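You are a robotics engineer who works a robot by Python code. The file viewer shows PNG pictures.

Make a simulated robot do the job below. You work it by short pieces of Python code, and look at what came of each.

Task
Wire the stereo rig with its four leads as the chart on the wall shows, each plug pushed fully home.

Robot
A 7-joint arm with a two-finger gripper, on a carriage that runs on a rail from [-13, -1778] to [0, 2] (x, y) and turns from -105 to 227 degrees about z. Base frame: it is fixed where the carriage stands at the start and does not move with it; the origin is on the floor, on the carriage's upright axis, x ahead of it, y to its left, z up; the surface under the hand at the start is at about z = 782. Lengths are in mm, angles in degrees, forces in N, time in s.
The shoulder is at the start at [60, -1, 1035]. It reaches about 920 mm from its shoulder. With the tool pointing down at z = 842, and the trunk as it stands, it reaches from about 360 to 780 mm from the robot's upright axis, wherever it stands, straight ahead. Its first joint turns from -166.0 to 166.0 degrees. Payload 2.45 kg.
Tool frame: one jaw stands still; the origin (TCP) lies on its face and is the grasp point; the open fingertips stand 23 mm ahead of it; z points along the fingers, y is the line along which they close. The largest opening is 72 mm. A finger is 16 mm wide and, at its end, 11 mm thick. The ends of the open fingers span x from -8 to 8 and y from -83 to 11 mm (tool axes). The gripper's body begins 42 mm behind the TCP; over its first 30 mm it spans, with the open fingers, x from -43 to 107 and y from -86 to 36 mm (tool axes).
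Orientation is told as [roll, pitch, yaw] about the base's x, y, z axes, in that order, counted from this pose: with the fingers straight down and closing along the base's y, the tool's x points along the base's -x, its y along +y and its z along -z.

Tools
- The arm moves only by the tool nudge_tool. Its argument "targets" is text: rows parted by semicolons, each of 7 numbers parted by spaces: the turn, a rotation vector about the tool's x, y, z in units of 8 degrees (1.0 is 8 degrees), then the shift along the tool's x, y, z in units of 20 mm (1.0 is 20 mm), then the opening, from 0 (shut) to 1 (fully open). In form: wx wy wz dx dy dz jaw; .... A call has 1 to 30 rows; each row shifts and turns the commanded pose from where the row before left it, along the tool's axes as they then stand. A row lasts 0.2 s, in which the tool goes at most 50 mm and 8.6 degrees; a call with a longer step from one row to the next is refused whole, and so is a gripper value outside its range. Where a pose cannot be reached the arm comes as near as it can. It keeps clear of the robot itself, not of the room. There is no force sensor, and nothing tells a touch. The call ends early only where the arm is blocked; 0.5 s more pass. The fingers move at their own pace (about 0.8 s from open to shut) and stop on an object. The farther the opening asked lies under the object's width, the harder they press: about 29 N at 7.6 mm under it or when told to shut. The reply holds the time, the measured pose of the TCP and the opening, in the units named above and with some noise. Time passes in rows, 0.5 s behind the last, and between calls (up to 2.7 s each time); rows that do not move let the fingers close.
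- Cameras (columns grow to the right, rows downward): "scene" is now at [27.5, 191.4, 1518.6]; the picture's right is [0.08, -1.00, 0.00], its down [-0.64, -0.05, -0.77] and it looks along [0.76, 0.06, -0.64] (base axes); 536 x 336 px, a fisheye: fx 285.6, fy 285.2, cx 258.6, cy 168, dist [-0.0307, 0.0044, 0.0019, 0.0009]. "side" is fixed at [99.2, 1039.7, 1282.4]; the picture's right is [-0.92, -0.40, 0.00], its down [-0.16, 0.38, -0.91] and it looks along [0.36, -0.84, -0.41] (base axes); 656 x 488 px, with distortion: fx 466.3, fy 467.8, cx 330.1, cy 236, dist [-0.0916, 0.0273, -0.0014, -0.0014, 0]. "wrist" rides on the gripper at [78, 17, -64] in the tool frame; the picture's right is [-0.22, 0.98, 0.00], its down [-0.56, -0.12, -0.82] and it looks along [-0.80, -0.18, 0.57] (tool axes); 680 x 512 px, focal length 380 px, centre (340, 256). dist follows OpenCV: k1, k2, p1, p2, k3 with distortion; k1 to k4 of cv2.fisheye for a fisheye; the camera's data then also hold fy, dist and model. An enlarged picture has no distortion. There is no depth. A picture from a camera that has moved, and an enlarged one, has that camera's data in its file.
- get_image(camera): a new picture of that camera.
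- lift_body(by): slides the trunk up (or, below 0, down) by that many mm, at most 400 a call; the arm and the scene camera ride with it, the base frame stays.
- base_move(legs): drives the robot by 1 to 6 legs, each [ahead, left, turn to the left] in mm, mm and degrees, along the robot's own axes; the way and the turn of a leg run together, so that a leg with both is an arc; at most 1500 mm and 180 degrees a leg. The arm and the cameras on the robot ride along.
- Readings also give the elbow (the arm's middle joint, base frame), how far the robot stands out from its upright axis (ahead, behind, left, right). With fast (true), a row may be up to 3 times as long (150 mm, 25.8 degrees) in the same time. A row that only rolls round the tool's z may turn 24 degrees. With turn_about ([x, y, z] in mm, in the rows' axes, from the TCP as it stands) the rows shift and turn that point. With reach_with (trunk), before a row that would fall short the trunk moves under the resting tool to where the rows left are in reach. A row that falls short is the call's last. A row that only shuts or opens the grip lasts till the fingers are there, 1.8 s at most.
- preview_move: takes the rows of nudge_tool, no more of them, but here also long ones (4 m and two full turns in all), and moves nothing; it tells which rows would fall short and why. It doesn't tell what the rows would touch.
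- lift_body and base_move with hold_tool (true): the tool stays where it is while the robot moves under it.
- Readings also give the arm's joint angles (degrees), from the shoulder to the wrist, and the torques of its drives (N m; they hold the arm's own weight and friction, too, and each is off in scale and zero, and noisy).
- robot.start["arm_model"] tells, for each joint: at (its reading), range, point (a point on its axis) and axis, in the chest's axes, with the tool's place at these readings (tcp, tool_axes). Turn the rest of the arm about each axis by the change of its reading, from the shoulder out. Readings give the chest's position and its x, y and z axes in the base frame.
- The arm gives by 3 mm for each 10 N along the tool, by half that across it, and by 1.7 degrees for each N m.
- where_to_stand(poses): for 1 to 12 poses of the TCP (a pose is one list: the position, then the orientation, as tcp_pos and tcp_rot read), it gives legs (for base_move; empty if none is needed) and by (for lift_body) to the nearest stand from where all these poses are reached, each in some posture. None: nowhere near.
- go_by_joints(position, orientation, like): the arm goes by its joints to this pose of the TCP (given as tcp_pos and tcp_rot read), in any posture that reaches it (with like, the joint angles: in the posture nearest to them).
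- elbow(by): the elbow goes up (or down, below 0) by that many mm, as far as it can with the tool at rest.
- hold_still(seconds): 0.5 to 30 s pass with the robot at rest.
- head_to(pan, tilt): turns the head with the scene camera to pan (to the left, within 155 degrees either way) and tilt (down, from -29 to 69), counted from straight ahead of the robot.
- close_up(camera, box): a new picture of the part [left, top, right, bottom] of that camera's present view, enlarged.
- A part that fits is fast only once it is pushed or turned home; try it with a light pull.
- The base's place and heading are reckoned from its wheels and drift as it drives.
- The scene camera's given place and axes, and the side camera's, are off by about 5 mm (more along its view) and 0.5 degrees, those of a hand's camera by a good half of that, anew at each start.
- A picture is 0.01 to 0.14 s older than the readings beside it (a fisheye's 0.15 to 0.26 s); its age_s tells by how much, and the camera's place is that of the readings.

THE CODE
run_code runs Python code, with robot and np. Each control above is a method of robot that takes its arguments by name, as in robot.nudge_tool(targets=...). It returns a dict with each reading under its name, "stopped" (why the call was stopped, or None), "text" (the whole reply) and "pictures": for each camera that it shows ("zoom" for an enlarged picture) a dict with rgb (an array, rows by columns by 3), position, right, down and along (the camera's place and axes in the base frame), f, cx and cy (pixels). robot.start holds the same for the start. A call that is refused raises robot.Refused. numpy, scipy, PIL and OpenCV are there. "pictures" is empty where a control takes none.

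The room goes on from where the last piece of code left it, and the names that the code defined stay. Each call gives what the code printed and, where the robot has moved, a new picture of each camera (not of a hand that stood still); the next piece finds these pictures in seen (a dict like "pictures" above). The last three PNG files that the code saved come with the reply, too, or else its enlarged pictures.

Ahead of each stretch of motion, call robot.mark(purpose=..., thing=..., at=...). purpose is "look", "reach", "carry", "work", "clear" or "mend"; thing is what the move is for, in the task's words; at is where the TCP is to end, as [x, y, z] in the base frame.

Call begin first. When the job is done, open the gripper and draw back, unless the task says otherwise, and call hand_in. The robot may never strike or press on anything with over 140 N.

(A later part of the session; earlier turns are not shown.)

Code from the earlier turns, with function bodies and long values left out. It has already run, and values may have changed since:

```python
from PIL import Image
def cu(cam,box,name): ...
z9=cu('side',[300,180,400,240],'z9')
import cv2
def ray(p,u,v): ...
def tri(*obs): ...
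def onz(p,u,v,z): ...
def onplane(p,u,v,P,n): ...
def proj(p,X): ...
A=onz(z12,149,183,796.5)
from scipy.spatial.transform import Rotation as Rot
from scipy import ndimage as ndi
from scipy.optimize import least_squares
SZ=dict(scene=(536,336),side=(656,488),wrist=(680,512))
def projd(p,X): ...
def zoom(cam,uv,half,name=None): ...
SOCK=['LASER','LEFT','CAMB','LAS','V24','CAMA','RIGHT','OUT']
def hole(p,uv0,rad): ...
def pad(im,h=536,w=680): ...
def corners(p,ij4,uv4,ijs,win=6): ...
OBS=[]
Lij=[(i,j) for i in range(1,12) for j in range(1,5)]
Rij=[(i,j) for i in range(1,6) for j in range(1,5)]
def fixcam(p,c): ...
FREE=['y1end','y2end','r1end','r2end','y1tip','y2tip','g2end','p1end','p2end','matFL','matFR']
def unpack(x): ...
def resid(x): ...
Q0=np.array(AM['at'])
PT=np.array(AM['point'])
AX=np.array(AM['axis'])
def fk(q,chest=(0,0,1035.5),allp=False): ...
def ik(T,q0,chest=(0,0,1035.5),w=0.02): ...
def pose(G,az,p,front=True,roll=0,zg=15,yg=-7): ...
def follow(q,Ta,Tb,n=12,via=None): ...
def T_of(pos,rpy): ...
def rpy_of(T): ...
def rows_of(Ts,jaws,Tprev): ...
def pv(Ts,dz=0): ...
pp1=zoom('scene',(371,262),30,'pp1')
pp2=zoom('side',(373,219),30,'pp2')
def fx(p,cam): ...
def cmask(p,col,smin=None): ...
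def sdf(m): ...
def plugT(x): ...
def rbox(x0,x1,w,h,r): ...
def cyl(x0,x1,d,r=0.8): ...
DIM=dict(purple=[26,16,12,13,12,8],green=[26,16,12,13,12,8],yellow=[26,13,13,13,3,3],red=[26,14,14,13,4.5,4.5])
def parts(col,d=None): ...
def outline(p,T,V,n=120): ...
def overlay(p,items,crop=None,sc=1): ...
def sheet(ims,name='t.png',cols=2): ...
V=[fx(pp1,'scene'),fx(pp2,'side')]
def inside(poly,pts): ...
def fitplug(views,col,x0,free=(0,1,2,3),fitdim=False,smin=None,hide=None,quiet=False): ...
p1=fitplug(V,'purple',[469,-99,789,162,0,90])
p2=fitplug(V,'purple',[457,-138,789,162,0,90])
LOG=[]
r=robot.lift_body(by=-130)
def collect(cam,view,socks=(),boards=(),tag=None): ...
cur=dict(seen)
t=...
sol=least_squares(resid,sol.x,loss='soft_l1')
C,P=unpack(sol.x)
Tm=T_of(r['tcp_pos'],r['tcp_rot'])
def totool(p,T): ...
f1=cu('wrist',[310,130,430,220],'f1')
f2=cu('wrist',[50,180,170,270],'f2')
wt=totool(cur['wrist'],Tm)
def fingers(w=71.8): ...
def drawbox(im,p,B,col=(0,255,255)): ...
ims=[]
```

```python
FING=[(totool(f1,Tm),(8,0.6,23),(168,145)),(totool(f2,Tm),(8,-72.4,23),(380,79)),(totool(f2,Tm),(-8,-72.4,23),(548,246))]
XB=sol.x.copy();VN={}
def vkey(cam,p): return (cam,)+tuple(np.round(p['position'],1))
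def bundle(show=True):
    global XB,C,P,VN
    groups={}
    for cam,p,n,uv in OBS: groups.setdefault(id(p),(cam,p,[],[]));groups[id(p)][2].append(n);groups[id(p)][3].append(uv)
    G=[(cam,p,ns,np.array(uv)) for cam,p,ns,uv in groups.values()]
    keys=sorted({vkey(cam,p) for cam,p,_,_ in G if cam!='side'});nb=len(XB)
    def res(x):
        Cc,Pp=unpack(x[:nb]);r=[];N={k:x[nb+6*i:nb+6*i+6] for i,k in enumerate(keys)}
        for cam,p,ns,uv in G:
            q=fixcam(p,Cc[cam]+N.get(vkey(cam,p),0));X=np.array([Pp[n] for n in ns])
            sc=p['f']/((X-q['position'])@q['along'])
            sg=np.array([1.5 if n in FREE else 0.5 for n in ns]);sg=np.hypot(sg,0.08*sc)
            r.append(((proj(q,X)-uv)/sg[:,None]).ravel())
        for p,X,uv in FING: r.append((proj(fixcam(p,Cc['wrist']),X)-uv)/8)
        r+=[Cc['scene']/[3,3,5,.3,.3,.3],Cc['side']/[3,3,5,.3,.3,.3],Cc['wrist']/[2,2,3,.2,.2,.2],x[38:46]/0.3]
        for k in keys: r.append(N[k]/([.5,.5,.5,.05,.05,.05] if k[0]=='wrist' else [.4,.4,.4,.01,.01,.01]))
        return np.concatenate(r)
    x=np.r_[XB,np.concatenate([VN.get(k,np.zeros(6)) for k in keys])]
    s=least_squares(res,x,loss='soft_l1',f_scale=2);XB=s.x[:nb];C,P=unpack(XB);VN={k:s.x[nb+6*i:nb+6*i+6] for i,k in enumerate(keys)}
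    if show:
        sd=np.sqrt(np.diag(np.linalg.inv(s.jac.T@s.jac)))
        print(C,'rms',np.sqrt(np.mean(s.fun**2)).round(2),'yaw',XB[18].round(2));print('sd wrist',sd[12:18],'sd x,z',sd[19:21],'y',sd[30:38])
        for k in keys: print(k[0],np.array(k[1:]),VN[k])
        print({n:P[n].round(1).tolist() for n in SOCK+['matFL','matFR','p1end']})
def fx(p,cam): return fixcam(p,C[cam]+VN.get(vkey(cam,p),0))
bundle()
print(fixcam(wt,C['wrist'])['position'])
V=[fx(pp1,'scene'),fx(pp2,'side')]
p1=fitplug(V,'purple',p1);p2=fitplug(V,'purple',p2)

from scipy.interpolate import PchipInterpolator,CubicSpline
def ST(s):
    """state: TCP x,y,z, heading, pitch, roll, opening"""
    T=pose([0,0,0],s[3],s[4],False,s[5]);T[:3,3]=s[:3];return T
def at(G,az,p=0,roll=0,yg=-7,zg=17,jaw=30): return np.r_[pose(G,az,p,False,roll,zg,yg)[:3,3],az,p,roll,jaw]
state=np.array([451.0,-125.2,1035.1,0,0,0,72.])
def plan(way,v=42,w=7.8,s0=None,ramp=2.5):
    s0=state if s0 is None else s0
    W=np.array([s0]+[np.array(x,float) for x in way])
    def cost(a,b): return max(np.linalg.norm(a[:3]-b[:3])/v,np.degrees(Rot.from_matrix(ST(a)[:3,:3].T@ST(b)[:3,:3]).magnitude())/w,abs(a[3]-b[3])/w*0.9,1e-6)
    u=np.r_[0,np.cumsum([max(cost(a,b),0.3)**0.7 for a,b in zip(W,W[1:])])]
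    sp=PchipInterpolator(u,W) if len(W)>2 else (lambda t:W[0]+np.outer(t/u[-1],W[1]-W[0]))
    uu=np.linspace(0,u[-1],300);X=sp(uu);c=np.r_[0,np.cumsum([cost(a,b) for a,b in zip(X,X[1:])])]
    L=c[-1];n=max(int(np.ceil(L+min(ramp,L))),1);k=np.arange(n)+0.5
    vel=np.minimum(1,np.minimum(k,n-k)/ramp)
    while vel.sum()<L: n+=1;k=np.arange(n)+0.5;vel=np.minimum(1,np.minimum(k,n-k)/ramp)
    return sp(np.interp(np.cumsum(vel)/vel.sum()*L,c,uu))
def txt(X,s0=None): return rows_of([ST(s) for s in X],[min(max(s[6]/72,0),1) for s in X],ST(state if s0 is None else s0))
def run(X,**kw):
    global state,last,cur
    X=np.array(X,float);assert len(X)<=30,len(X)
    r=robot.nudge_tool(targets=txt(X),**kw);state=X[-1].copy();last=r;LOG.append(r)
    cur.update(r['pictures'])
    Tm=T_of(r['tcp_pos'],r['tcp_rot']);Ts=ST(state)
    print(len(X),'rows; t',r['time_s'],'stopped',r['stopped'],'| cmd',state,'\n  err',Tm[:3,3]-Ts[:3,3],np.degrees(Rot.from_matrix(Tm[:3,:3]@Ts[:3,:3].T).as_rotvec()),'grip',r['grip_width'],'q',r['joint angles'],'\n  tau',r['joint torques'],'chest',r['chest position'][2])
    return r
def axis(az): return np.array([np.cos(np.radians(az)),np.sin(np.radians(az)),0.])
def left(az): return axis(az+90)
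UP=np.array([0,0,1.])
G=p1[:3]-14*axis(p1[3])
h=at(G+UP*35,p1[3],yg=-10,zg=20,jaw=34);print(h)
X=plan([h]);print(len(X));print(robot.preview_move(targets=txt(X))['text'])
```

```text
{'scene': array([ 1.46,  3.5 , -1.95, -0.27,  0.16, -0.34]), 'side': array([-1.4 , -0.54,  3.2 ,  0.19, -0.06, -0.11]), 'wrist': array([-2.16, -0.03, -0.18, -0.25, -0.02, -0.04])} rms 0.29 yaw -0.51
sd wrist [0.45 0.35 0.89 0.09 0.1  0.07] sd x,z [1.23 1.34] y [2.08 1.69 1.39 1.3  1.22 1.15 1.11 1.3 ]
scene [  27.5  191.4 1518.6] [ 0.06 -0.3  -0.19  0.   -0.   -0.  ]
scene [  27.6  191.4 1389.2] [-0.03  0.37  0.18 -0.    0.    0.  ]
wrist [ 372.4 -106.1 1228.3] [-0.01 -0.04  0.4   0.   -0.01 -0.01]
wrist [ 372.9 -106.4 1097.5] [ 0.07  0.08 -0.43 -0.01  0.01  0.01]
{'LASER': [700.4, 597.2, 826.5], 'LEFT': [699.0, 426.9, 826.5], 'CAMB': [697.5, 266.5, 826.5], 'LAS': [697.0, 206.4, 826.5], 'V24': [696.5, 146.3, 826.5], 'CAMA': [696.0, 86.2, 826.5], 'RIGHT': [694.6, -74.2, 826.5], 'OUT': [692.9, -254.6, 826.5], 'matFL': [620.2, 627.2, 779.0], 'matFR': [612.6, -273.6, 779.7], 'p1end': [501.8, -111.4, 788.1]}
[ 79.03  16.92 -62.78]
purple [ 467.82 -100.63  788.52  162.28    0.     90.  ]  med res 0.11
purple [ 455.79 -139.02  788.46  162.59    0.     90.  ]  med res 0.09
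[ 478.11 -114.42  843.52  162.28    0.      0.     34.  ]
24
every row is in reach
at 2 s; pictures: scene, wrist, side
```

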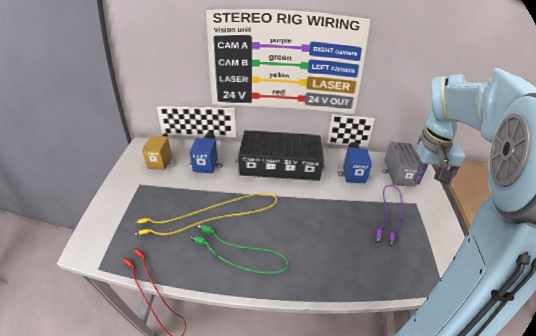

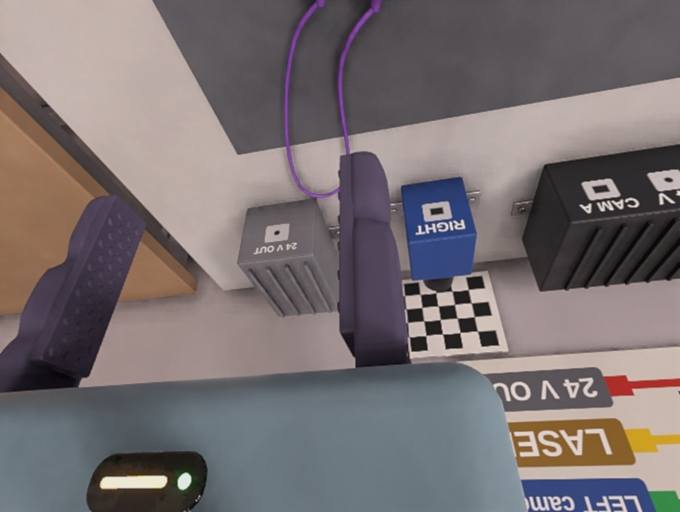

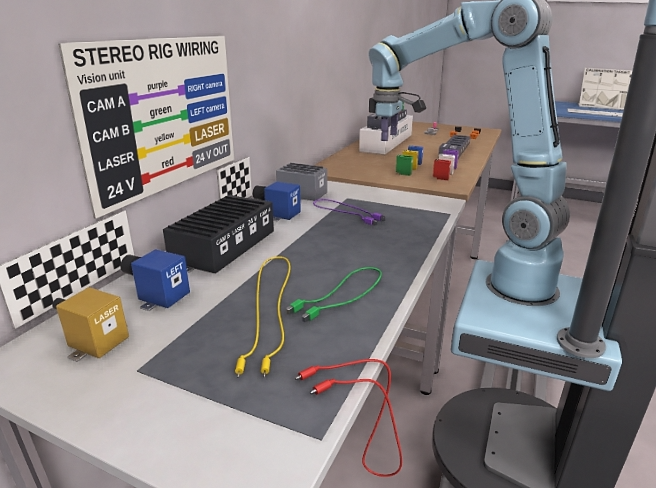

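```python
robot.mark(purpose='reach',thing='purple lead, first plug',at=h[:3].round().tolist())
r=run(X);print(r['text'])
```

```text
24 rows; t 7.4 stopped None | cmd [ 478.11 -114.42  843.52  162.28    0.      0.     34.  ] 
  err [ 0.69  1.02 -0.72] [-0.1   0.03 -0.28] grip 33.6 q [43.3, 29.2, 36.7, 117.4, -38.7, 48.2, -164.7] 
  tau [-0.08, -16.74, 3.08, -6.23, -0.02, -0.07, 0.07] chest 906.7
time_s: 7.4
tcp_pos: [478.8, -113.4, 842.8]
tcp_rot: [0.1, 0.0, 162.0]
grip_width: 33.6
joint angles: [43.3, 29.2, 36.7, 117.4, -38.7, 48.2, -164.7]
joint torques: [-0.08, -16.74, 3.08, -6.23, -0.02, -0.07, 0.07]
elbow: [238.2, -137.6, 1246.5]
joints allow a turn about the tool's z of: [360.0, -20.0]
trunk travel left (down, up): [-388.0, 202.0]
robot x, y, heading: [2.1, 1.0, 0.1]
stands out: [577.0, 228.0, 230.0, 1988.0]
chest position: [-0.8, -0.7, 906.7]
chest axes: [[1.0, 0.0, 0.0], [0.0, 1.0, 0.0], [0.0, 0.0, 1.0]]
head pan, tilt: [4.8, 39.9]
at 7 s; pictures: scene, wrist, side
```

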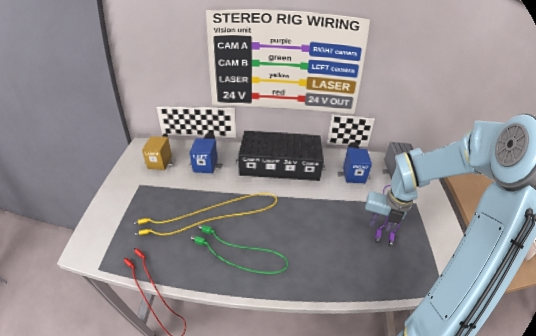

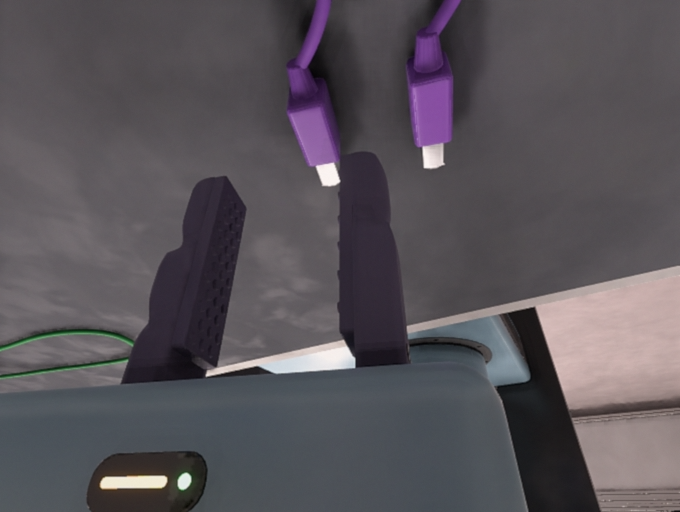

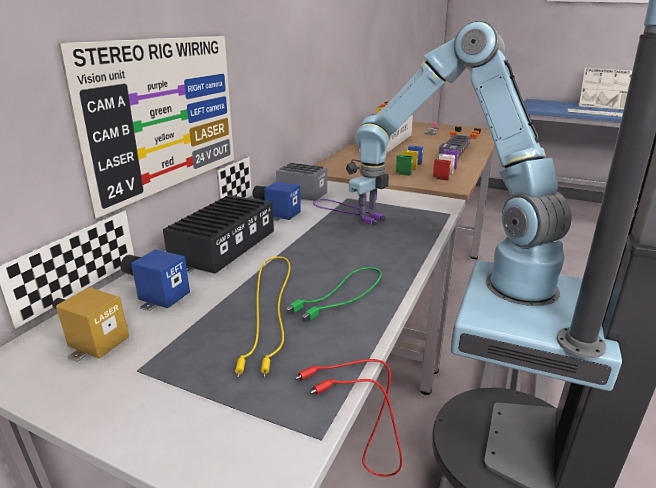

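```python
cur.update(seen)
def view(cam,X,half,name=None):
    uv=projd(fx(cur[cam],cam),X)[0];return fx(zoom(cam,uv,half,name),cam)
def Tmeas(): return T_of(last['tcp_pos'],last['tcp_rot'])
def fing_world(T,w): return [B@T[:3,:3].T+T[:3,3] for B in fingers(w)]
w1=view('wrist',(p1[:3]+p2[:3])/2-8*axis(162),130)
s1=view('side',p1[:3]+[10,0,30],40);e1=view('scene',p1[:3]+[10,0,30],40)
a=fitplug([w1],'purple',p1);b=fitplug([w1],'purple',p2);print(a-p1,b-p2)
a=fitplug([w1],'purple',p1,free=(0,1,3));b=fitplug([w1],'purple',p2,free=(0,1,3));print(a-p1,b-p2)
ims=[overlay(w1,[('purple',p1),('purple',p2)])]
for v in(s1,e1):
    im=overlay(v,[('purple',p1),('purple',p2)])
    for B in fing_world(Tmeas(),last['grip_width']): drawbox(im,v,B,(255,255,0))
    ims.append(im)
ims.append(s1['rgb'])
sheet(ims)
```

```text
purple [466.63 -96.23 788.11 162.09   0.    90.  ]  med res 0.07
purple [ 454.53 -135.31  788.18  162.56    0.     90.  ]  med res 0.05
[-1.18  4.41 -0.41 -0.2   0.    0.  ] [-1.26  3.71 -0.28 -0.04  0.    0.  ]
purple [466.85 -96.39 788.52 162.02   0.    90.  ]  med res 0.07
purple [ 454.73 -135.35  788.46  162.61    0.     90.  ]  med res 0.05
[-0.97  4.25  0.   -0.26  0.    0.  ] [-1.06  3.67  0.    0.01  0.    0.  ]
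at 7 s; pictures: t.png
```

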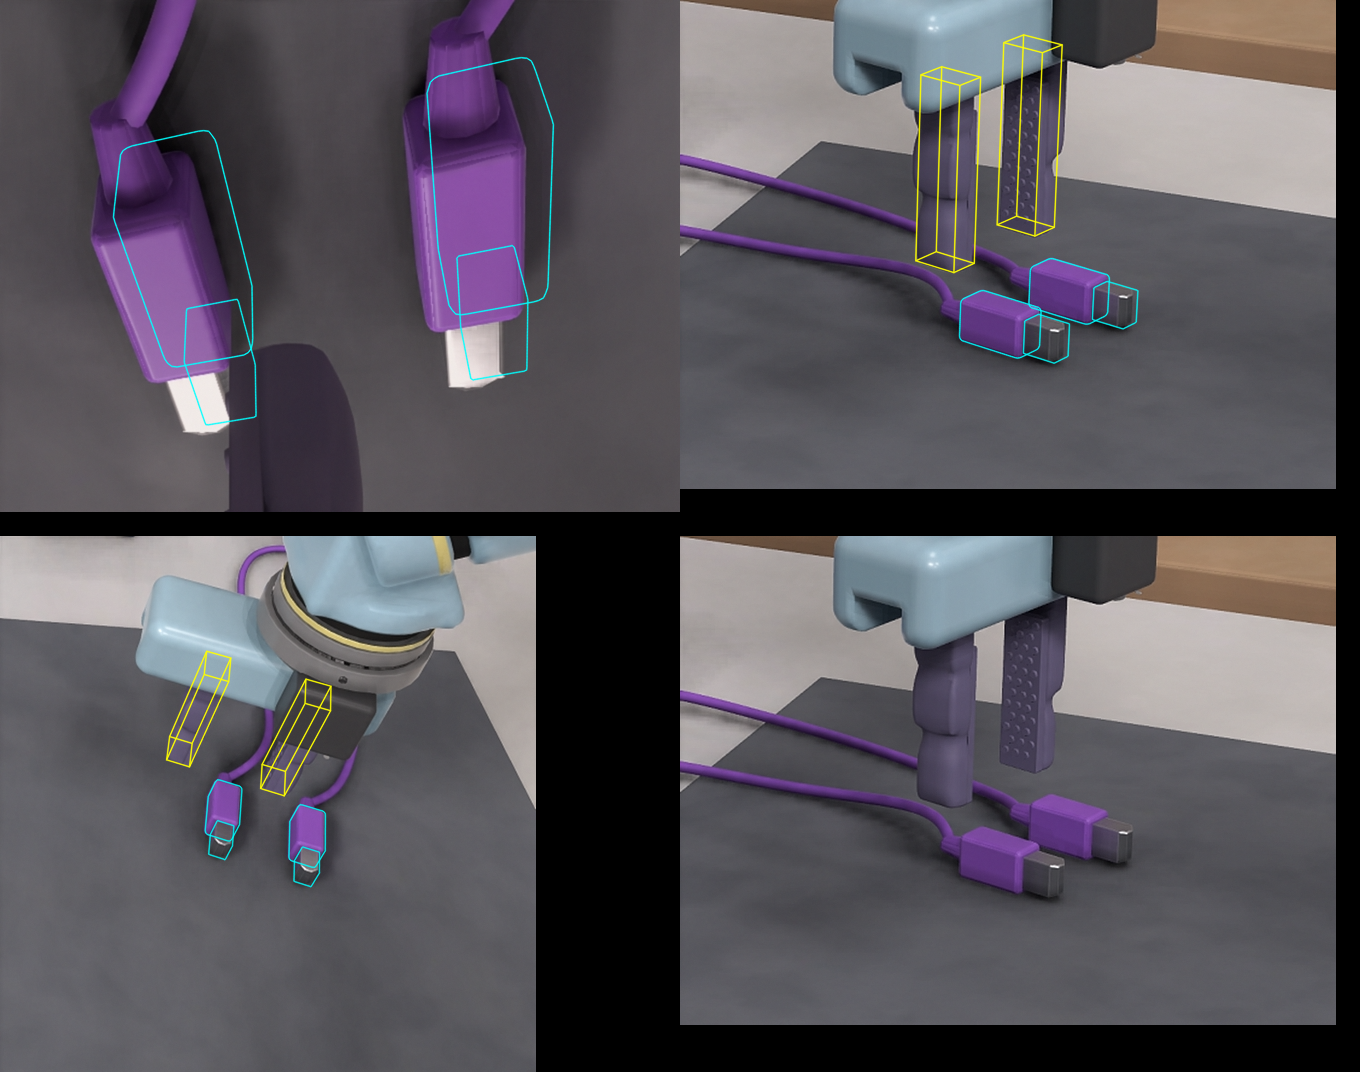

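```python
q=totool(cur['wrist'],Tmeas());print(q['position'],q['right'].round(4).tolist(),q['down'].round(4).tolist())
print(cur['scene']['position'])
Tq=fk(np.array(last['joint angles']),chest=last['chest position']);print(Tq[:3,3],rpy_of(Tq))
Tt=Tmeas()
s2=view('side',Tt[:3,:3]@[0,-15,20]+Tt[:3,3],20);e2=view('scene',Tt[:3,:3]@[0,-15,20]+Tt[:3,3],20)
ims=[]
for v in(s2,e2):
    c=proj(v,Tt[:3,:3]@[0,-15,23]+Tt[:3,3]).round().astype(int);a,b=c[0]-110,c[1]-100
    im=cv2.resize(np.clip(v['rgb'][b:b+180,a:a+220]*1.6,0,255).astype(np.uint8),None,fx=3,fy=3,interpolation=cv2.INTER_CUBIC);ims.append(im.copy())
    vv=dict(v);vv['f']*=3;vv['cx']=(v['cx']-a+.5)*3-.5;vv['cy']=(v['cy']-b+.5)*3-.5
    for B in fing_world(Tt,last['grip_width']): drawbox(im,vv,B,(255,255,0))
    ims.append(im)
sheet(ims)
```

```text
[ 77.88  17.49 -63.27] [-0.2181, 0.976, 0.0039] [-0.5589, -0.1217, -0.8203]
[  27.6  191.5 1389.1]
[ 478.54 -113.37  844.38] [ -0.05   0.06 161.98]
at 7 s; pictures: t.png
```

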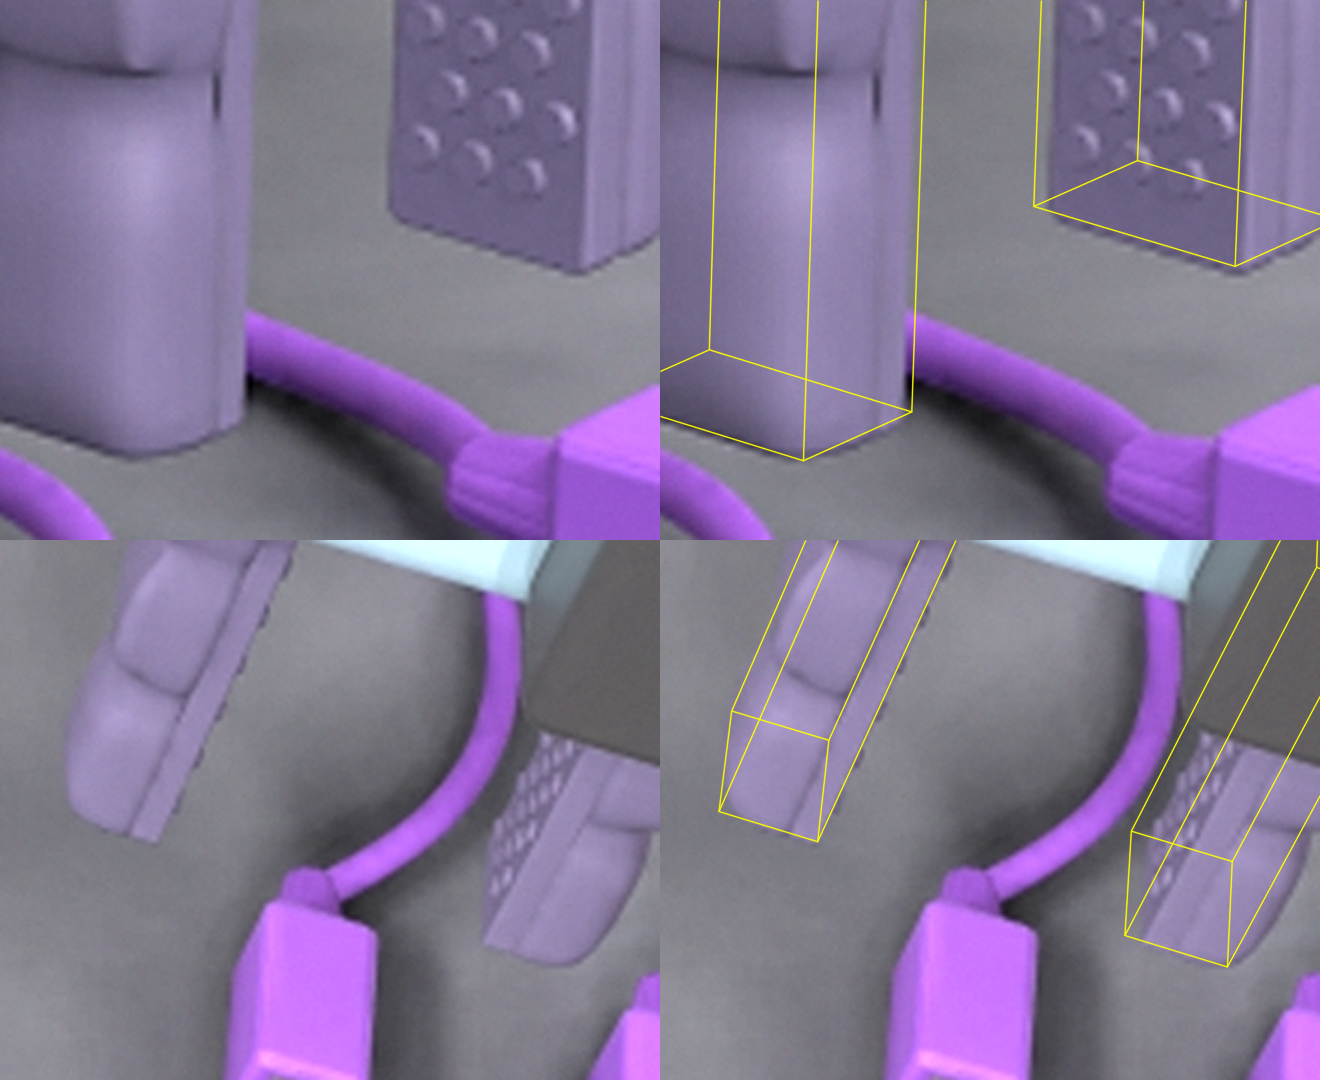

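```python
f3=robot.close_up(camera='wrist',box=[160,160,280,250])['pictures']['zoom'];print(f3['f'],f3['cx'],f3['cy'])
Image.fromarray(np.clip(f3['rgb']*2.5,0,255).astype(np.uint8)).save('f3.png')
f4=robot.close_up(camera='wrist',box=[130,150,430,376])['pictures']['zoom'];print(f4['f'],f4['cx'],f4['cy'])
Image.fromarray(np.clip(f4['rgb']*2.5,0,255).astype(np.uint8)).save('f4.png')
```

```text
2152.3 1020.0 545.0
860.5 475.9 240.1
at 7 s; pictures: f3.png, f4.png
```

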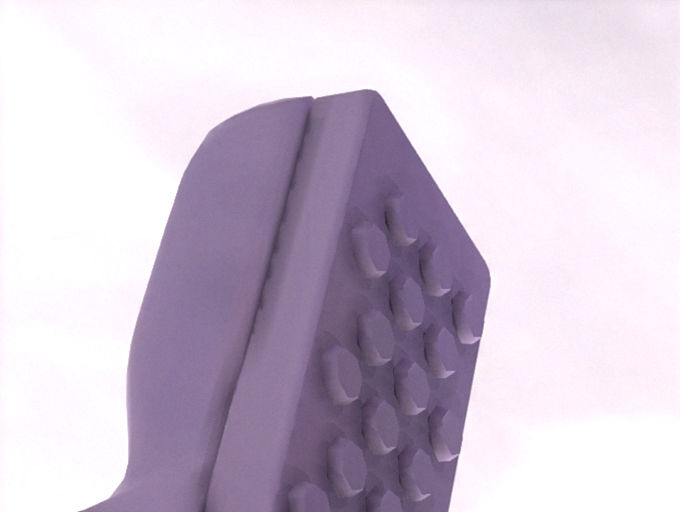

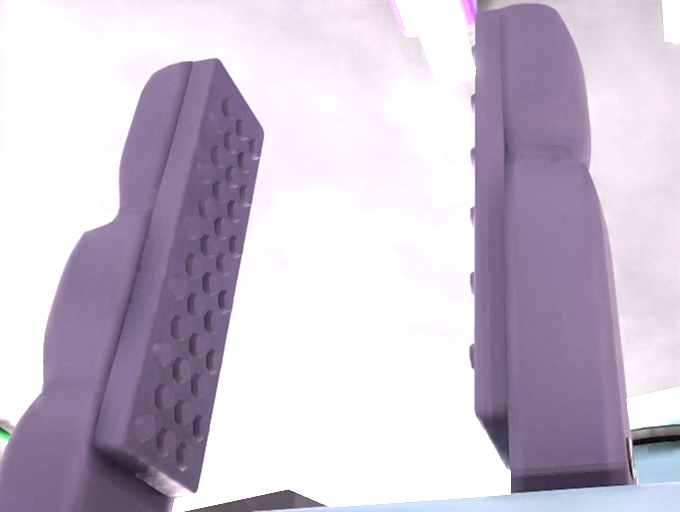

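```python
W0=totool(robot.start['pictures']['wrist'],T_of(robot.start['tcp_pos'],robot.start['tcp_rot']))
Rw=np.stack([W0['right'],W0['down'],W0['along']],1);U_,_,Vt_=np.linalg.svd(Rw);Rw=U_@Vt_
def mounted(p,m):
    q=dict(p);q['position']=np.array(m[:3]);q['right'],q['down'],q['along']=(Rw@Rot.from_rotvec(np.radians(m[3:6])).as_matrix()).T;return q
def rm(v):
    b,hw,zr=v[6:9];r=[]
    for p,X,uv,sg in [(f1,(hw,b,23),(168,145),3),(f2,(hw,-71.8-b,23),(380,79),4),(f2,(-hw,-71.8-b,23),(548,246),4),(f3,(hw,-33.8-b,23),(374,87),4),(f3,(-hw,-33.8-b,23),(492,276),4),
        (f4,(-hw,-33.8-b,zr),(196,493),3),(f4,(hw,b,zr),(475,412),3),(f4,(-hw,b,zr),(510,471),3)]:
        r.extend((proj(mounted(p,v),X)-uv)/sg)
    return np.r_[r,(v[:3]-[78,17,-64])/2.5,(v[3:6]-C['wrist'][3:])/0.2,(hw-7.8)/0.3]
s=least_squares(rm,[78,17,-64,0,0,0,0.6,7.8,-30]);print(s.x,s.fun,np.sqrt(np.diag(np.linalg.inv(s.jac.T@s.jac))))
MOUNT=s.x[:6].copy()
def wcam(p,T):
    q=mounted(p,MOUNT);R=T[:3,:3];q['position']=R@q['position']+T[:3,3]
    for k in('right','down','along'):q[k]=R@q[k]
    return q
for nm,T in(('meas',Tmeas()),):
    v=wcam(w1,T);a=fitplug([v],'purple',a);b=fitplug([v],'purple',b);print(a-p1,b-p2)
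    print('in tool',(np.linalg.inv(T)@np.r_[a[:3],1])[:3])
```

```text
[ 79.25  16.83 -63.11  -0.24   0.04  -0.09   0.88   7.69 -31.36] [ 0.49 -0.29  0.02  0.25  0.19  0.72 -0.16 -0.18 -0.11 -0.4   0.23  0.22 -0.    0.13 -1.12 -0.29  0.5  -0.07  0.36  0.02  0.32 -0.26 -0.37] [0.64 0.36 0.66 0.19 0.17 0.13 0.18 0.12 0.43]
Traceback (most recent call last):
  File "code26", line 18, in <module>
    v=wcam(w1,T);a=fitplug([v],'purple',a);b=fitplug([v],'purple',b);print(a-p1,b-p2)
                   ~~~~~~~^^^^^^^^^^^^^^^^
  File "code18", line 17, in fitplug
    v=np.r_[x0[free],DIM[col][:3]] if fitdim else x0[free]
                                                  ~~^^^^^^
IndexError: too many indices for array: array is 0-dimensional, but 1 were indexed
at 7 s; pictures: none, as the robot has not moved
```

```python
T=Tmeas();v=wcam(w1,T);off=np.r_[-1,3,0,0,0,0]
pa=fitplug([v],'purple',p1+off);pb=fitplug([v],'purple',p2+off);print(pa-p1,pb-p2)
print('in tool',(np.linalg.inv(T)@np.r_[pa[:3],1])[:3])
_=fitplug([v],'purple',pb,free=(0,1,3),fitdim=True)
v2=wcam(w1,ST(state));pa_c=fitplug([v2],'purple',p1+off)
sheet([overlay(v,[('purple',pa),('purple',pb)])],cols=1)
```

```text
purple [466.79 -98.49 787.82 162.21   0.    90.  ]  med res 0.08
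purple [ 454.59 -137.52  787.75  162.64    0.     90.  ]  med res 0.05
[-1.03  2.14 -0.7  -0.07  0.    0.  ] [-1.2   1.49 -0.71  0.05  0.    0.  ]
in tool [-16.03 -10.56  54.96]
purple [ 454.62 -137.5   787.75  162.55    0.     90.  ] [26.12 15.95 12.9 ] med res 0.03
purple [466.03 -99.46 788.51 162.48   0.    90.  ]  med res 0.08
at 7 s; pictures: t.png
```

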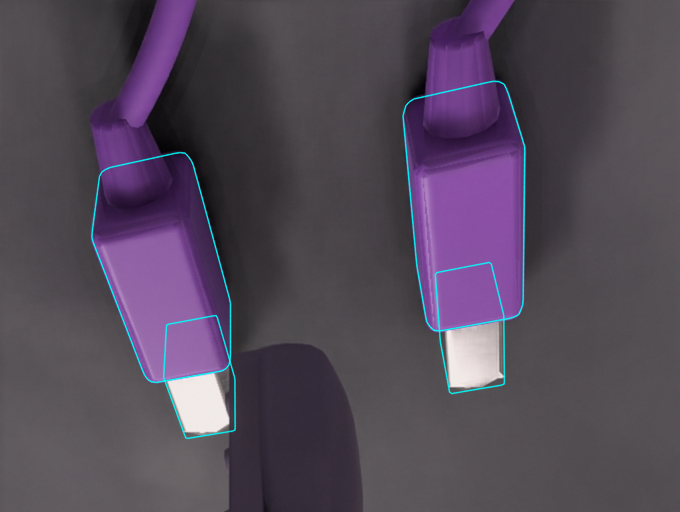

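```python
DIM['purple']=[26,16,13,13,12,8];DIM['green']=[26,16,13,13,12,8]
def flick(pl,mat,back=13.5,jaw=34,p=0):
    az=pl[3];O=pl[:3]-back*axis(az)+6.5*left(az);O[2]=mat
    def s_(u,h): return np.r_[O-u*left(az)+UP*(h+23),az,0,0,jaw]
    arc=[]
    for th in(0,10,20,29,38,47,56):
        s=8+4*th/45;t=np.radians(th);arc.append(s_(13-13*np.cos(t)+s*np.sin(t),13*np.sin(t)+s*np.cos(t)))
    down=plan([s_(-3.5,7)],v=12,ramp=1.5)
    return np.vstack([down,[s_(-1.8,6.5)],arc])
X=flick(pa_c,780.5);print(X)
robot.mark(purpose='work',thing='purple lead, tip the first plug onto its wide side',at=X[-1,:3].round().tolist())
r=run(X)
```

```text
[[ 477.91 -114.3   840.52  162.3     0.      0.     34.  ]
 [ 477.3  -113.93  831.51  162.35    0.      0.     34.  ]
 [ 476.7  -113.55  822.51  162.41    0.      0.     34.  ]
 [ 476.1  -113.18  813.5   162.47    0.      0.     34.  ]
 [ 475.89 -113.06  810.5   162.48    0.      0.     34.  ]
 [ 476.41 -111.44  810.    162.48    0.      0.     34.  ]
 [ 476.95 -109.72  811.5   162.48    0.      0.     34.  ]
 [ 477.47 -108.06  814.51  162.48    0.      0.     34.  ]
 [ 478.19 -105.78  817.13  162.48    0.      0.     34.  ]
 [ 478.98 -103.28  819.05  162.48    0.      0.     34.  ]
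 [ 479.89 -100.41  820.47  162.48    0.      0.     34.  ]
 [ 480.87  -97.29  821.31  162.48    0.      0.     34.  ]
 [ 481.91  -94.    821.53  162.48    0.      0.     34.  ]]
13 rows; t 10.5 stopped None | cmd [481.91 -94.   821.53 162.48   0.     0.    34.  ] 
  err [0.79 3.1  0.17] [-0.03 -0.1   0.02] grip 33.6 q [39.1, 31.3, 35.0, 119.0, -40.3, 44.4, -158.9] 
  tau [0.75, -17.05, 3.48, -5.2, 0.0, -0.26, 0.07] chest 906.7
at 11 s; pictures: scene, wrist, side
```

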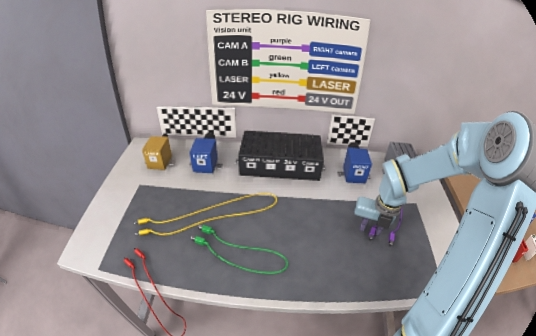

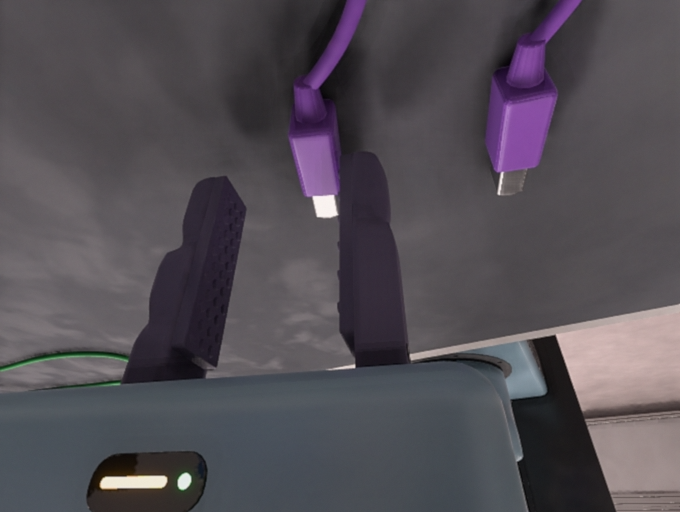

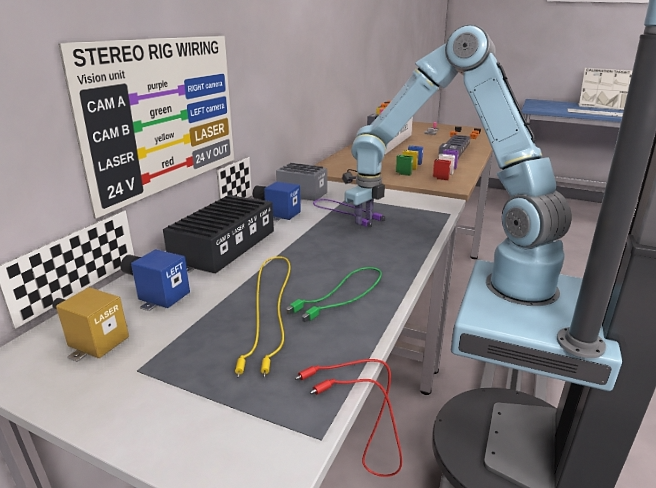

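```python
cur.update(seen)
c=pa[:3]-20*left(162)
w1=view('wrist',c-8*axis(162)+8*left(162),150);s1=view('side',c,30);e1=view('scene',c,30)
v=wcam(w1,Tmeas())
pb2=fitplug([v],'purple',pb);print(pb2-pb)
for ro in(0,45,90,135):
    x=fitplug([v],'purple',np.r_[c,162,0,ro],free=(0,1,2,3,5),hide=[[outline(v,np.eye(4),B) for B in fing_world(Tmeas(),34)]])
sheet([w1['rgb'],s1['rgb'],e1['rgb']])
```

```text
purple [ 431.66 -137.54  761.25  161.78    0.     90.  ]  med res 0.27
[-22.92  -0.02 -26.51  -0.86   0.     0.  ]
purple [470.07 -74.57 777.01 155.44   0.    -3.41]  med res 0.11
purple [458.88 -65.21 769.26 155.69   0.    74.55]  med res 0.17
purple [475.61 -79.21 788.34 155.75   0.    91.39]  med res 0.06
purple [469.41 -74.05 775.4  155.75   0.   104.52]  med res 0.11
at 11 s; pictures: t.png
```

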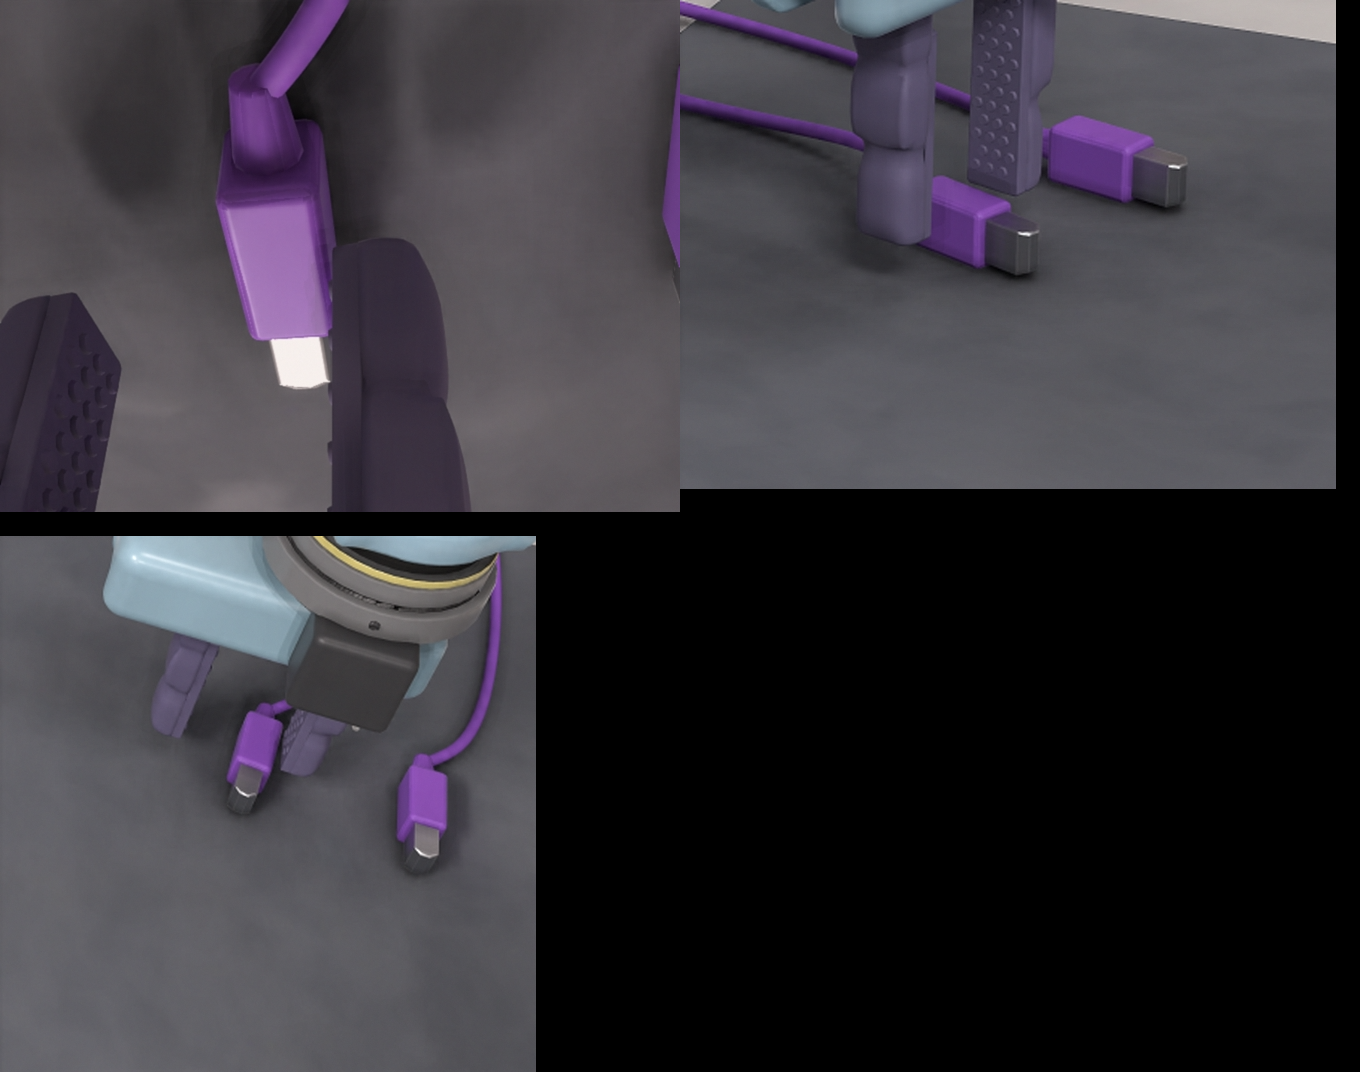

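```python
def trace(p,col,z,start,n=40,step=6):
    """follow a lead on a level plane: top-down resampling of the colour mask"""
    m=cmask(p,col,80);ys,xs=np.nonzero(m)
    d=p['along'][None]+((xs-p['cx'])/p['f'])[:,None]*p['right']+((ys-p['cy'])/p['f'])[:,None]*p['down']
    return (p['position']+d*((z-p['position'][2])/d[:,2])[:,None])[:,:2]
def topdown(p,z,x0,x1,y0,y1,sc=3):
    xs,ys=np.meshgrid(np.arange(x1,x0,-1/sc),np.arange(y1,y0,-1/sc),indexing='ij')
    X=np.stack([xs,ys,0*xs+z],-1).reshape(-1,3)
    uv=(projd(p,X) if p.get('model') else proj(p,X)).reshape(xs.shape+(2,)).astype(np.float32)
    return cv2.remap(p['rgb'],uv[...,0],uv[...,1],cv2.INTER_LINEAR)
Ta=T_of(LOG[-2]['tcp_pos'],LOG[-2]['tcp_rot'])
A=topdown(wcam(LOG[-2]['pictures']['wrist'],Ta),788,440,560,-170,-50,5);B=topdown(wcam(cur['wrist'],Tmeas()),788,440,560,-170,-50,5)
s3=view('side',[580,-150,785],50)
sheet([A,B,z9['rgb'],s3['rgb']])
pa2=fitplug([v],'purple',[475.6,-79.2,788.3,155.7,0,91],free=(0,1,2,3,4,5),hide=[[outline(v,np.eye(4),B) for B in fing_world(Tmeas(),34)]])
print((np.linalg.inv(Tmeas())@np.r_[pa2[:3]-13*axis(pa2[3]),1])[:3])
```

```text
Traceback (most recent call last):
  File "code30", line 12, in <module>
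    A=topdown(wcam(LOG[-2]['pictures']['wrist'],Ta),788,440,560,-170,-50,5);B=topdown(wcam(cur['wrist'],Tmeas()),788,440,560,-170,-50,5)
                   ~~~~~~~~~~~~~~~~~~~^^^^^^^^^
KeyError: 'wrist'
at 11 s; pictures: none, as the robot has not moved
```

```python
print(LOG[-1]['pictures'].keys())
A=topdown(v2,788,440,560,-170,-50,5);B=topdown(wcam(cur['wrist'],Tmeas()),788,440,560,-170,-50,5)
s3=view('side',[580,-150,785],50)
sheet([A,B,z9['rgb'],s3['rgb']])
pa2=fitplug([v],'purple',[475.6,-79.2,788.3,155.7,0,91],free=(0,1,2,3,4,5),hide=[[outline(v,np.eye(4),B) for B in fing_world(Tmeas(),34)]])
print((np.linalg.inv(Tmeas())@np.r_[pa2[:3]-13*axis(pa2[3]),1])[:3])
```

```text
dict_keys([])
purple [475.82 -79.22 787.93 155.34  -2.61  91.32]  med res 0.05
[ 2.76 -7.45 33.77]
at 11 s; pictures: t.png
```

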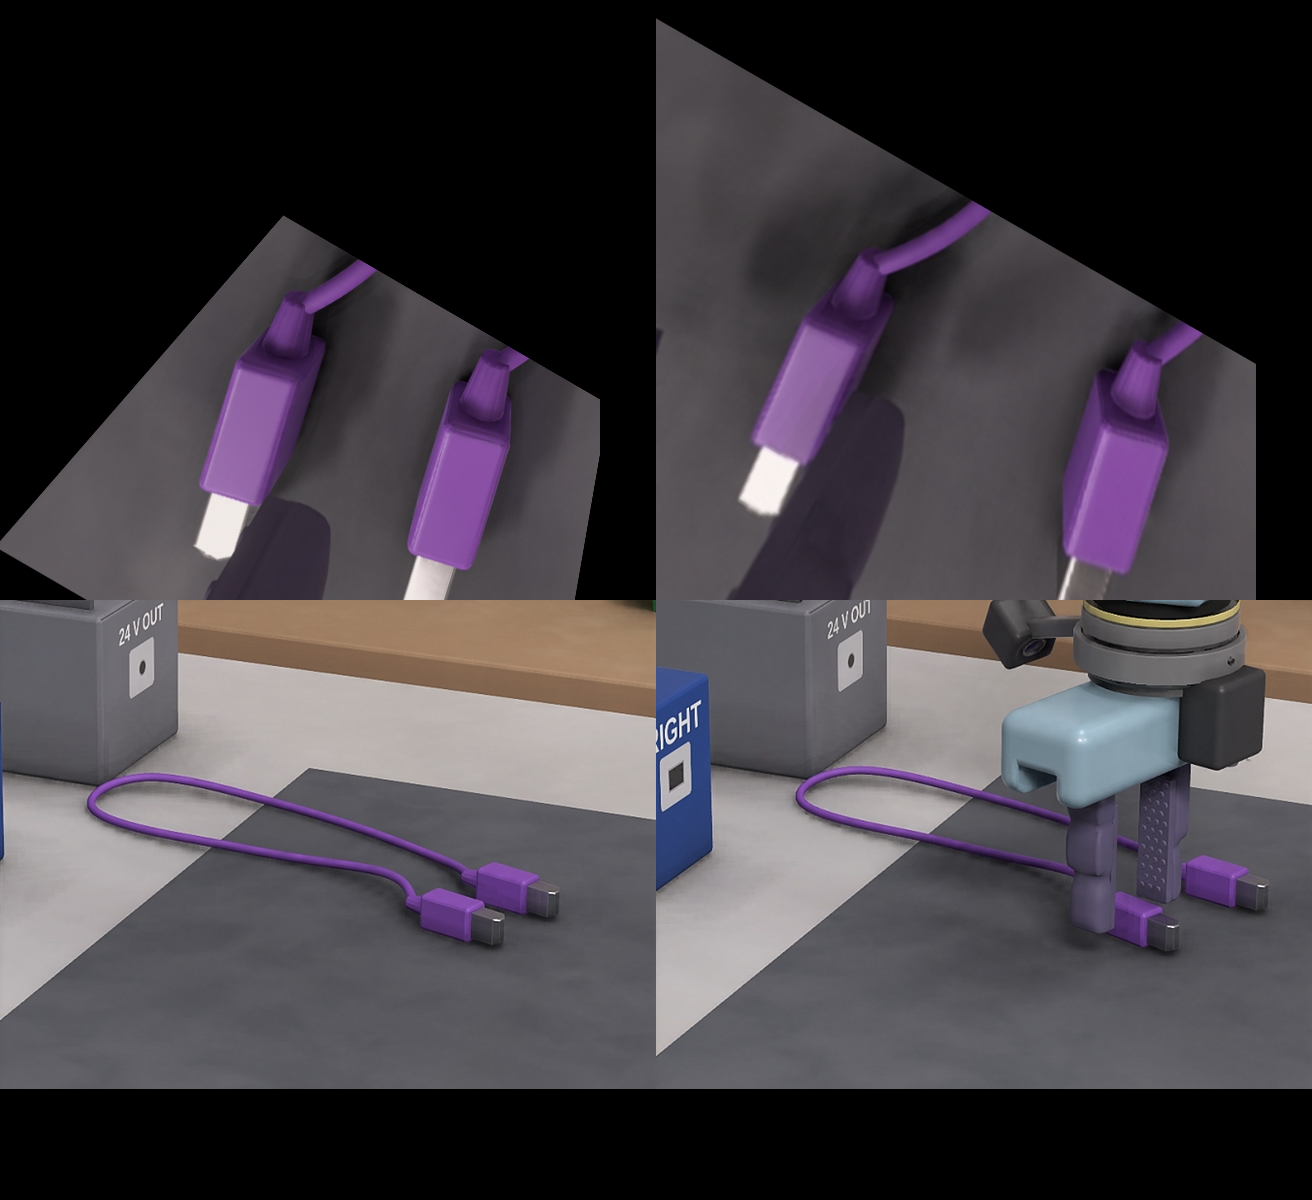

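```python
Tq,pts=fk(np.array(last['joint angles']),chest=last['chest position'],allp=True);Wc=pts[5];print(Wc)
k1=view('side',Wc-[0,0,40],55,'k1');k2=view('scene',Wc-[0,0,20],45,'k2')
def links(q,chest):
    T=np.eye(4);out=[]
    for i in range(7):
        R=Rot.from_rotvec(AX[i]/np.linalg.norm(AX[i])*np.radians(q[i]-Q0[i])).as_matrix()
        M=np.eye(4);M[:3,:3]=R;M[:3,3]=PT[i]-R@PT[i];T=T@M;A=T.copy();A[:3,3]+=chest;out.append(A)
    return out
Ls=links(last['joint angles'],np.array(last['chest position']))
ims=[]
for v in(k1,k2):
    im=v['rgb'].copy()
    for i,col in((4,(255,0,0)),(5,(0,200,0)),(6,(0,0,255))):
        a_=Ls[i][:3,:3]@AX[i];u0,u1=proj(v,Wc),proj(v,Wc+60*a_)
        cv2.arrowedLine(im,tuple(u0.astype(int)),tuple(u1.astype(int)),col,1,cv2.LINE_AA);print(i,a_)
    ims.append(im);print(v['f']/((Wc-v['position'])@v['along']))
sheet(ims)
```

```text
[ 481.04  -92.01 1002.96]
4 [ 0.6   0.16 -0.79]
5 [-0.06  0.86 -0.5 ]
6 [-0.  0. -1.]
2.3002636309252047
4 [ 0.6   0.16 -0.79]
5 [-0.06  0.86 -0.5 ]
6 [-0.  0. -1.]
2.1190856876854944
at 11 s; pictures: k1.png, k2.png, t.png
```

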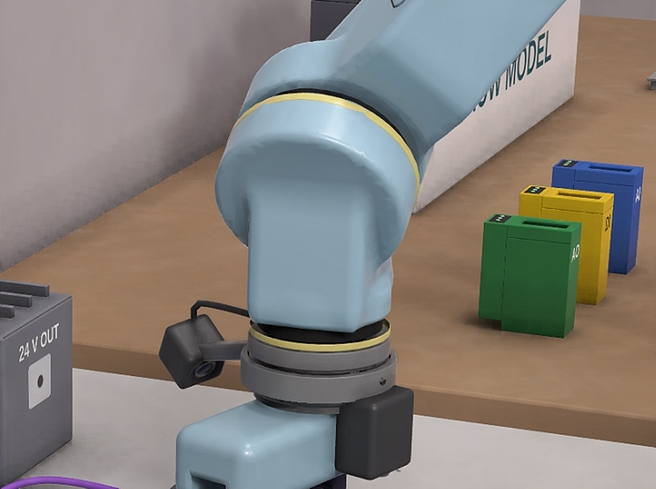

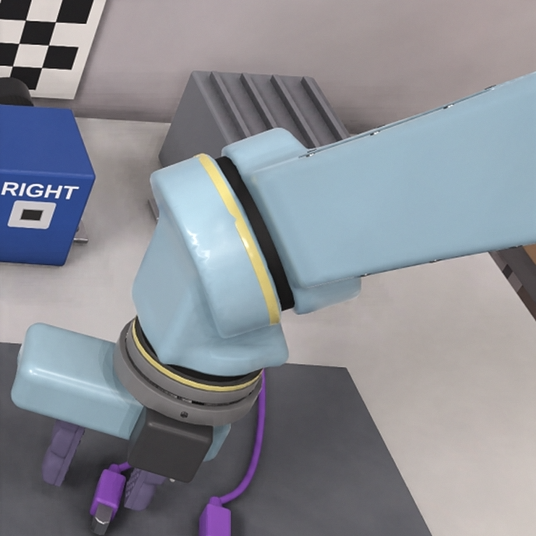

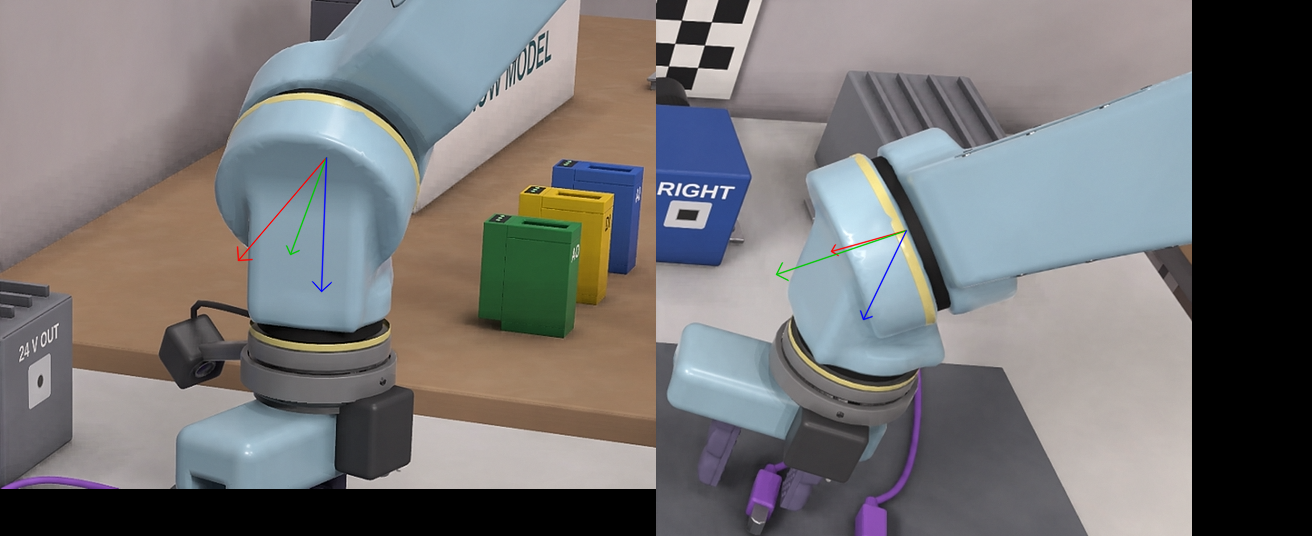

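```python
w2=view('wrist',pb[:3]-10*axis(162),75);vv=wcam(w2,Tmeas())
x=fitplug([vv],'purple',pb);print('vs earlier',x-pb)
print('fk',Tq[:3,3],'given cam in tool',totool(cur['wrist'],Tmeas())['position'])
SAZ=XB[18]
def ins(sock,gap,p,front,tilt,yg,zg,back,roll=None,d=(0,0,0)):
    """tool pose with the plug's shoulder 'gap' before the socket; tilt lifts the wrist"""
    roll=(90 if front else -90) if roll is None else roll
    T=pose([0,0,0],SAZ,p,front,roll,zg,yg);G=np.array([0,yg,zg,1.])
    z=T[:3,2];Rt=Rot.from_rotvec(np.cross(UP,z)/np.linalg.norm(np.cross(UP,z))*np.radians(tilt)).as_matrix()
    tip=axis(SAZ)*(back+6)
    A=np.eye(4);A[:3,:3]=Rt;B=np.eye(4);B[:3,3]=-tip;Cc=np.eye(4);Cc[:3,3]=P[sock]+np.array(d)+axis(SAZ)*(6-gap)
    return Cc@A@B@T
def chain(q,Ts,names,chest=(0,0,906)):
    T=fk(q,chest)
    for Tb,n in zip(Ts,names):
        rv=Rot.from_matrix(Tb[:3,:3]@T[:3,:3].T).as_rotvec()
        for k in range(1,11):
            M=np.eye(4);M[:3,:3]=Rot.from_rotvec(rv*k/10).as_matrix()@T[:3,:3];M[:3,3]=T[:3,3]+(Tb[:3,3]-T[:3,3])*k/10
            q,e=ik(M,q,chest)
        T=Tb;print(n.ljust(7),q.round(0),round(e,1),'wrist',fk(q,chest,True)[1][5].round())
    return q
Tpick=pose(pa2[:3]-12.2*axis(155.5),155.5,32,False,0,20.3,-8.5)
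Tmid=pose([580,-60,900],80,32,False,-35)
Tin=ins('RIGHT',0,32,False,5,-6.5,20.3,12.2)
Tp2=pose(pb[:3]-12.2*axis(162.6),162.6,32,False,0,20.3,-8.5);Tin2=ins('CAMA',0,32,False,5,-6.5,20.3,12.2)
seqT=[Tpick,Tmid,Tin,Tmid,Tp2,Tmid,Tin2]
q=chain(np.array(last['joint angles']),seqT,'pick mid RIGHT mid p2 mid CAMA'.split())
Tc=ST(state);_=pv(seqT[:3]);_=pv(seqT[:5]);_=pv(seqT)
```

```text
purple [ 456.19 -137.22  789.34  162.46    0.     90.  ]  med res 0.02
vs earlier [ 1.6   0.31  1.59 -0.17  0.    0.  ]
fk [480.82 -91.91 821.36] given cam in tool [ 76.74  19.56 -62.57]
pick    [  15.   42.    0.   98.  -19.   85. -198.] 0.0 wrist [ 581. -136.  959.]
mid     [  20.   23.    0.  118.   67.   44. -187.] 0.0 wrist [ 462. -145. 1033.]
RIGHT   [ -11.   54.   -1.  100.  227.   91. -321.] 0.0 wrist [577.  98. 838.]
mid     [  20.   23.   -0.  118.   67.   44. -187.] 0.0 wrist [ 462. -145. 1033.]
p2      [  20.   42.   -0.   98.  -26.   86. -206.] 0.0 wrist [ 566. -181.  959.]
mid     [  20.   23.    0.  118.   67.   44. -187.] 0.0 wrist [ 462. -145. 1033.]
CAMA    [ -27.   58.   -1.   87.  239.   99. -335.] 0.0 wrist [578. 258. 838.]
every row is in reach
every row is in reach
every row is in reach
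at 11 s; pictures: scene, wrist, side, 099_zoom.png
```

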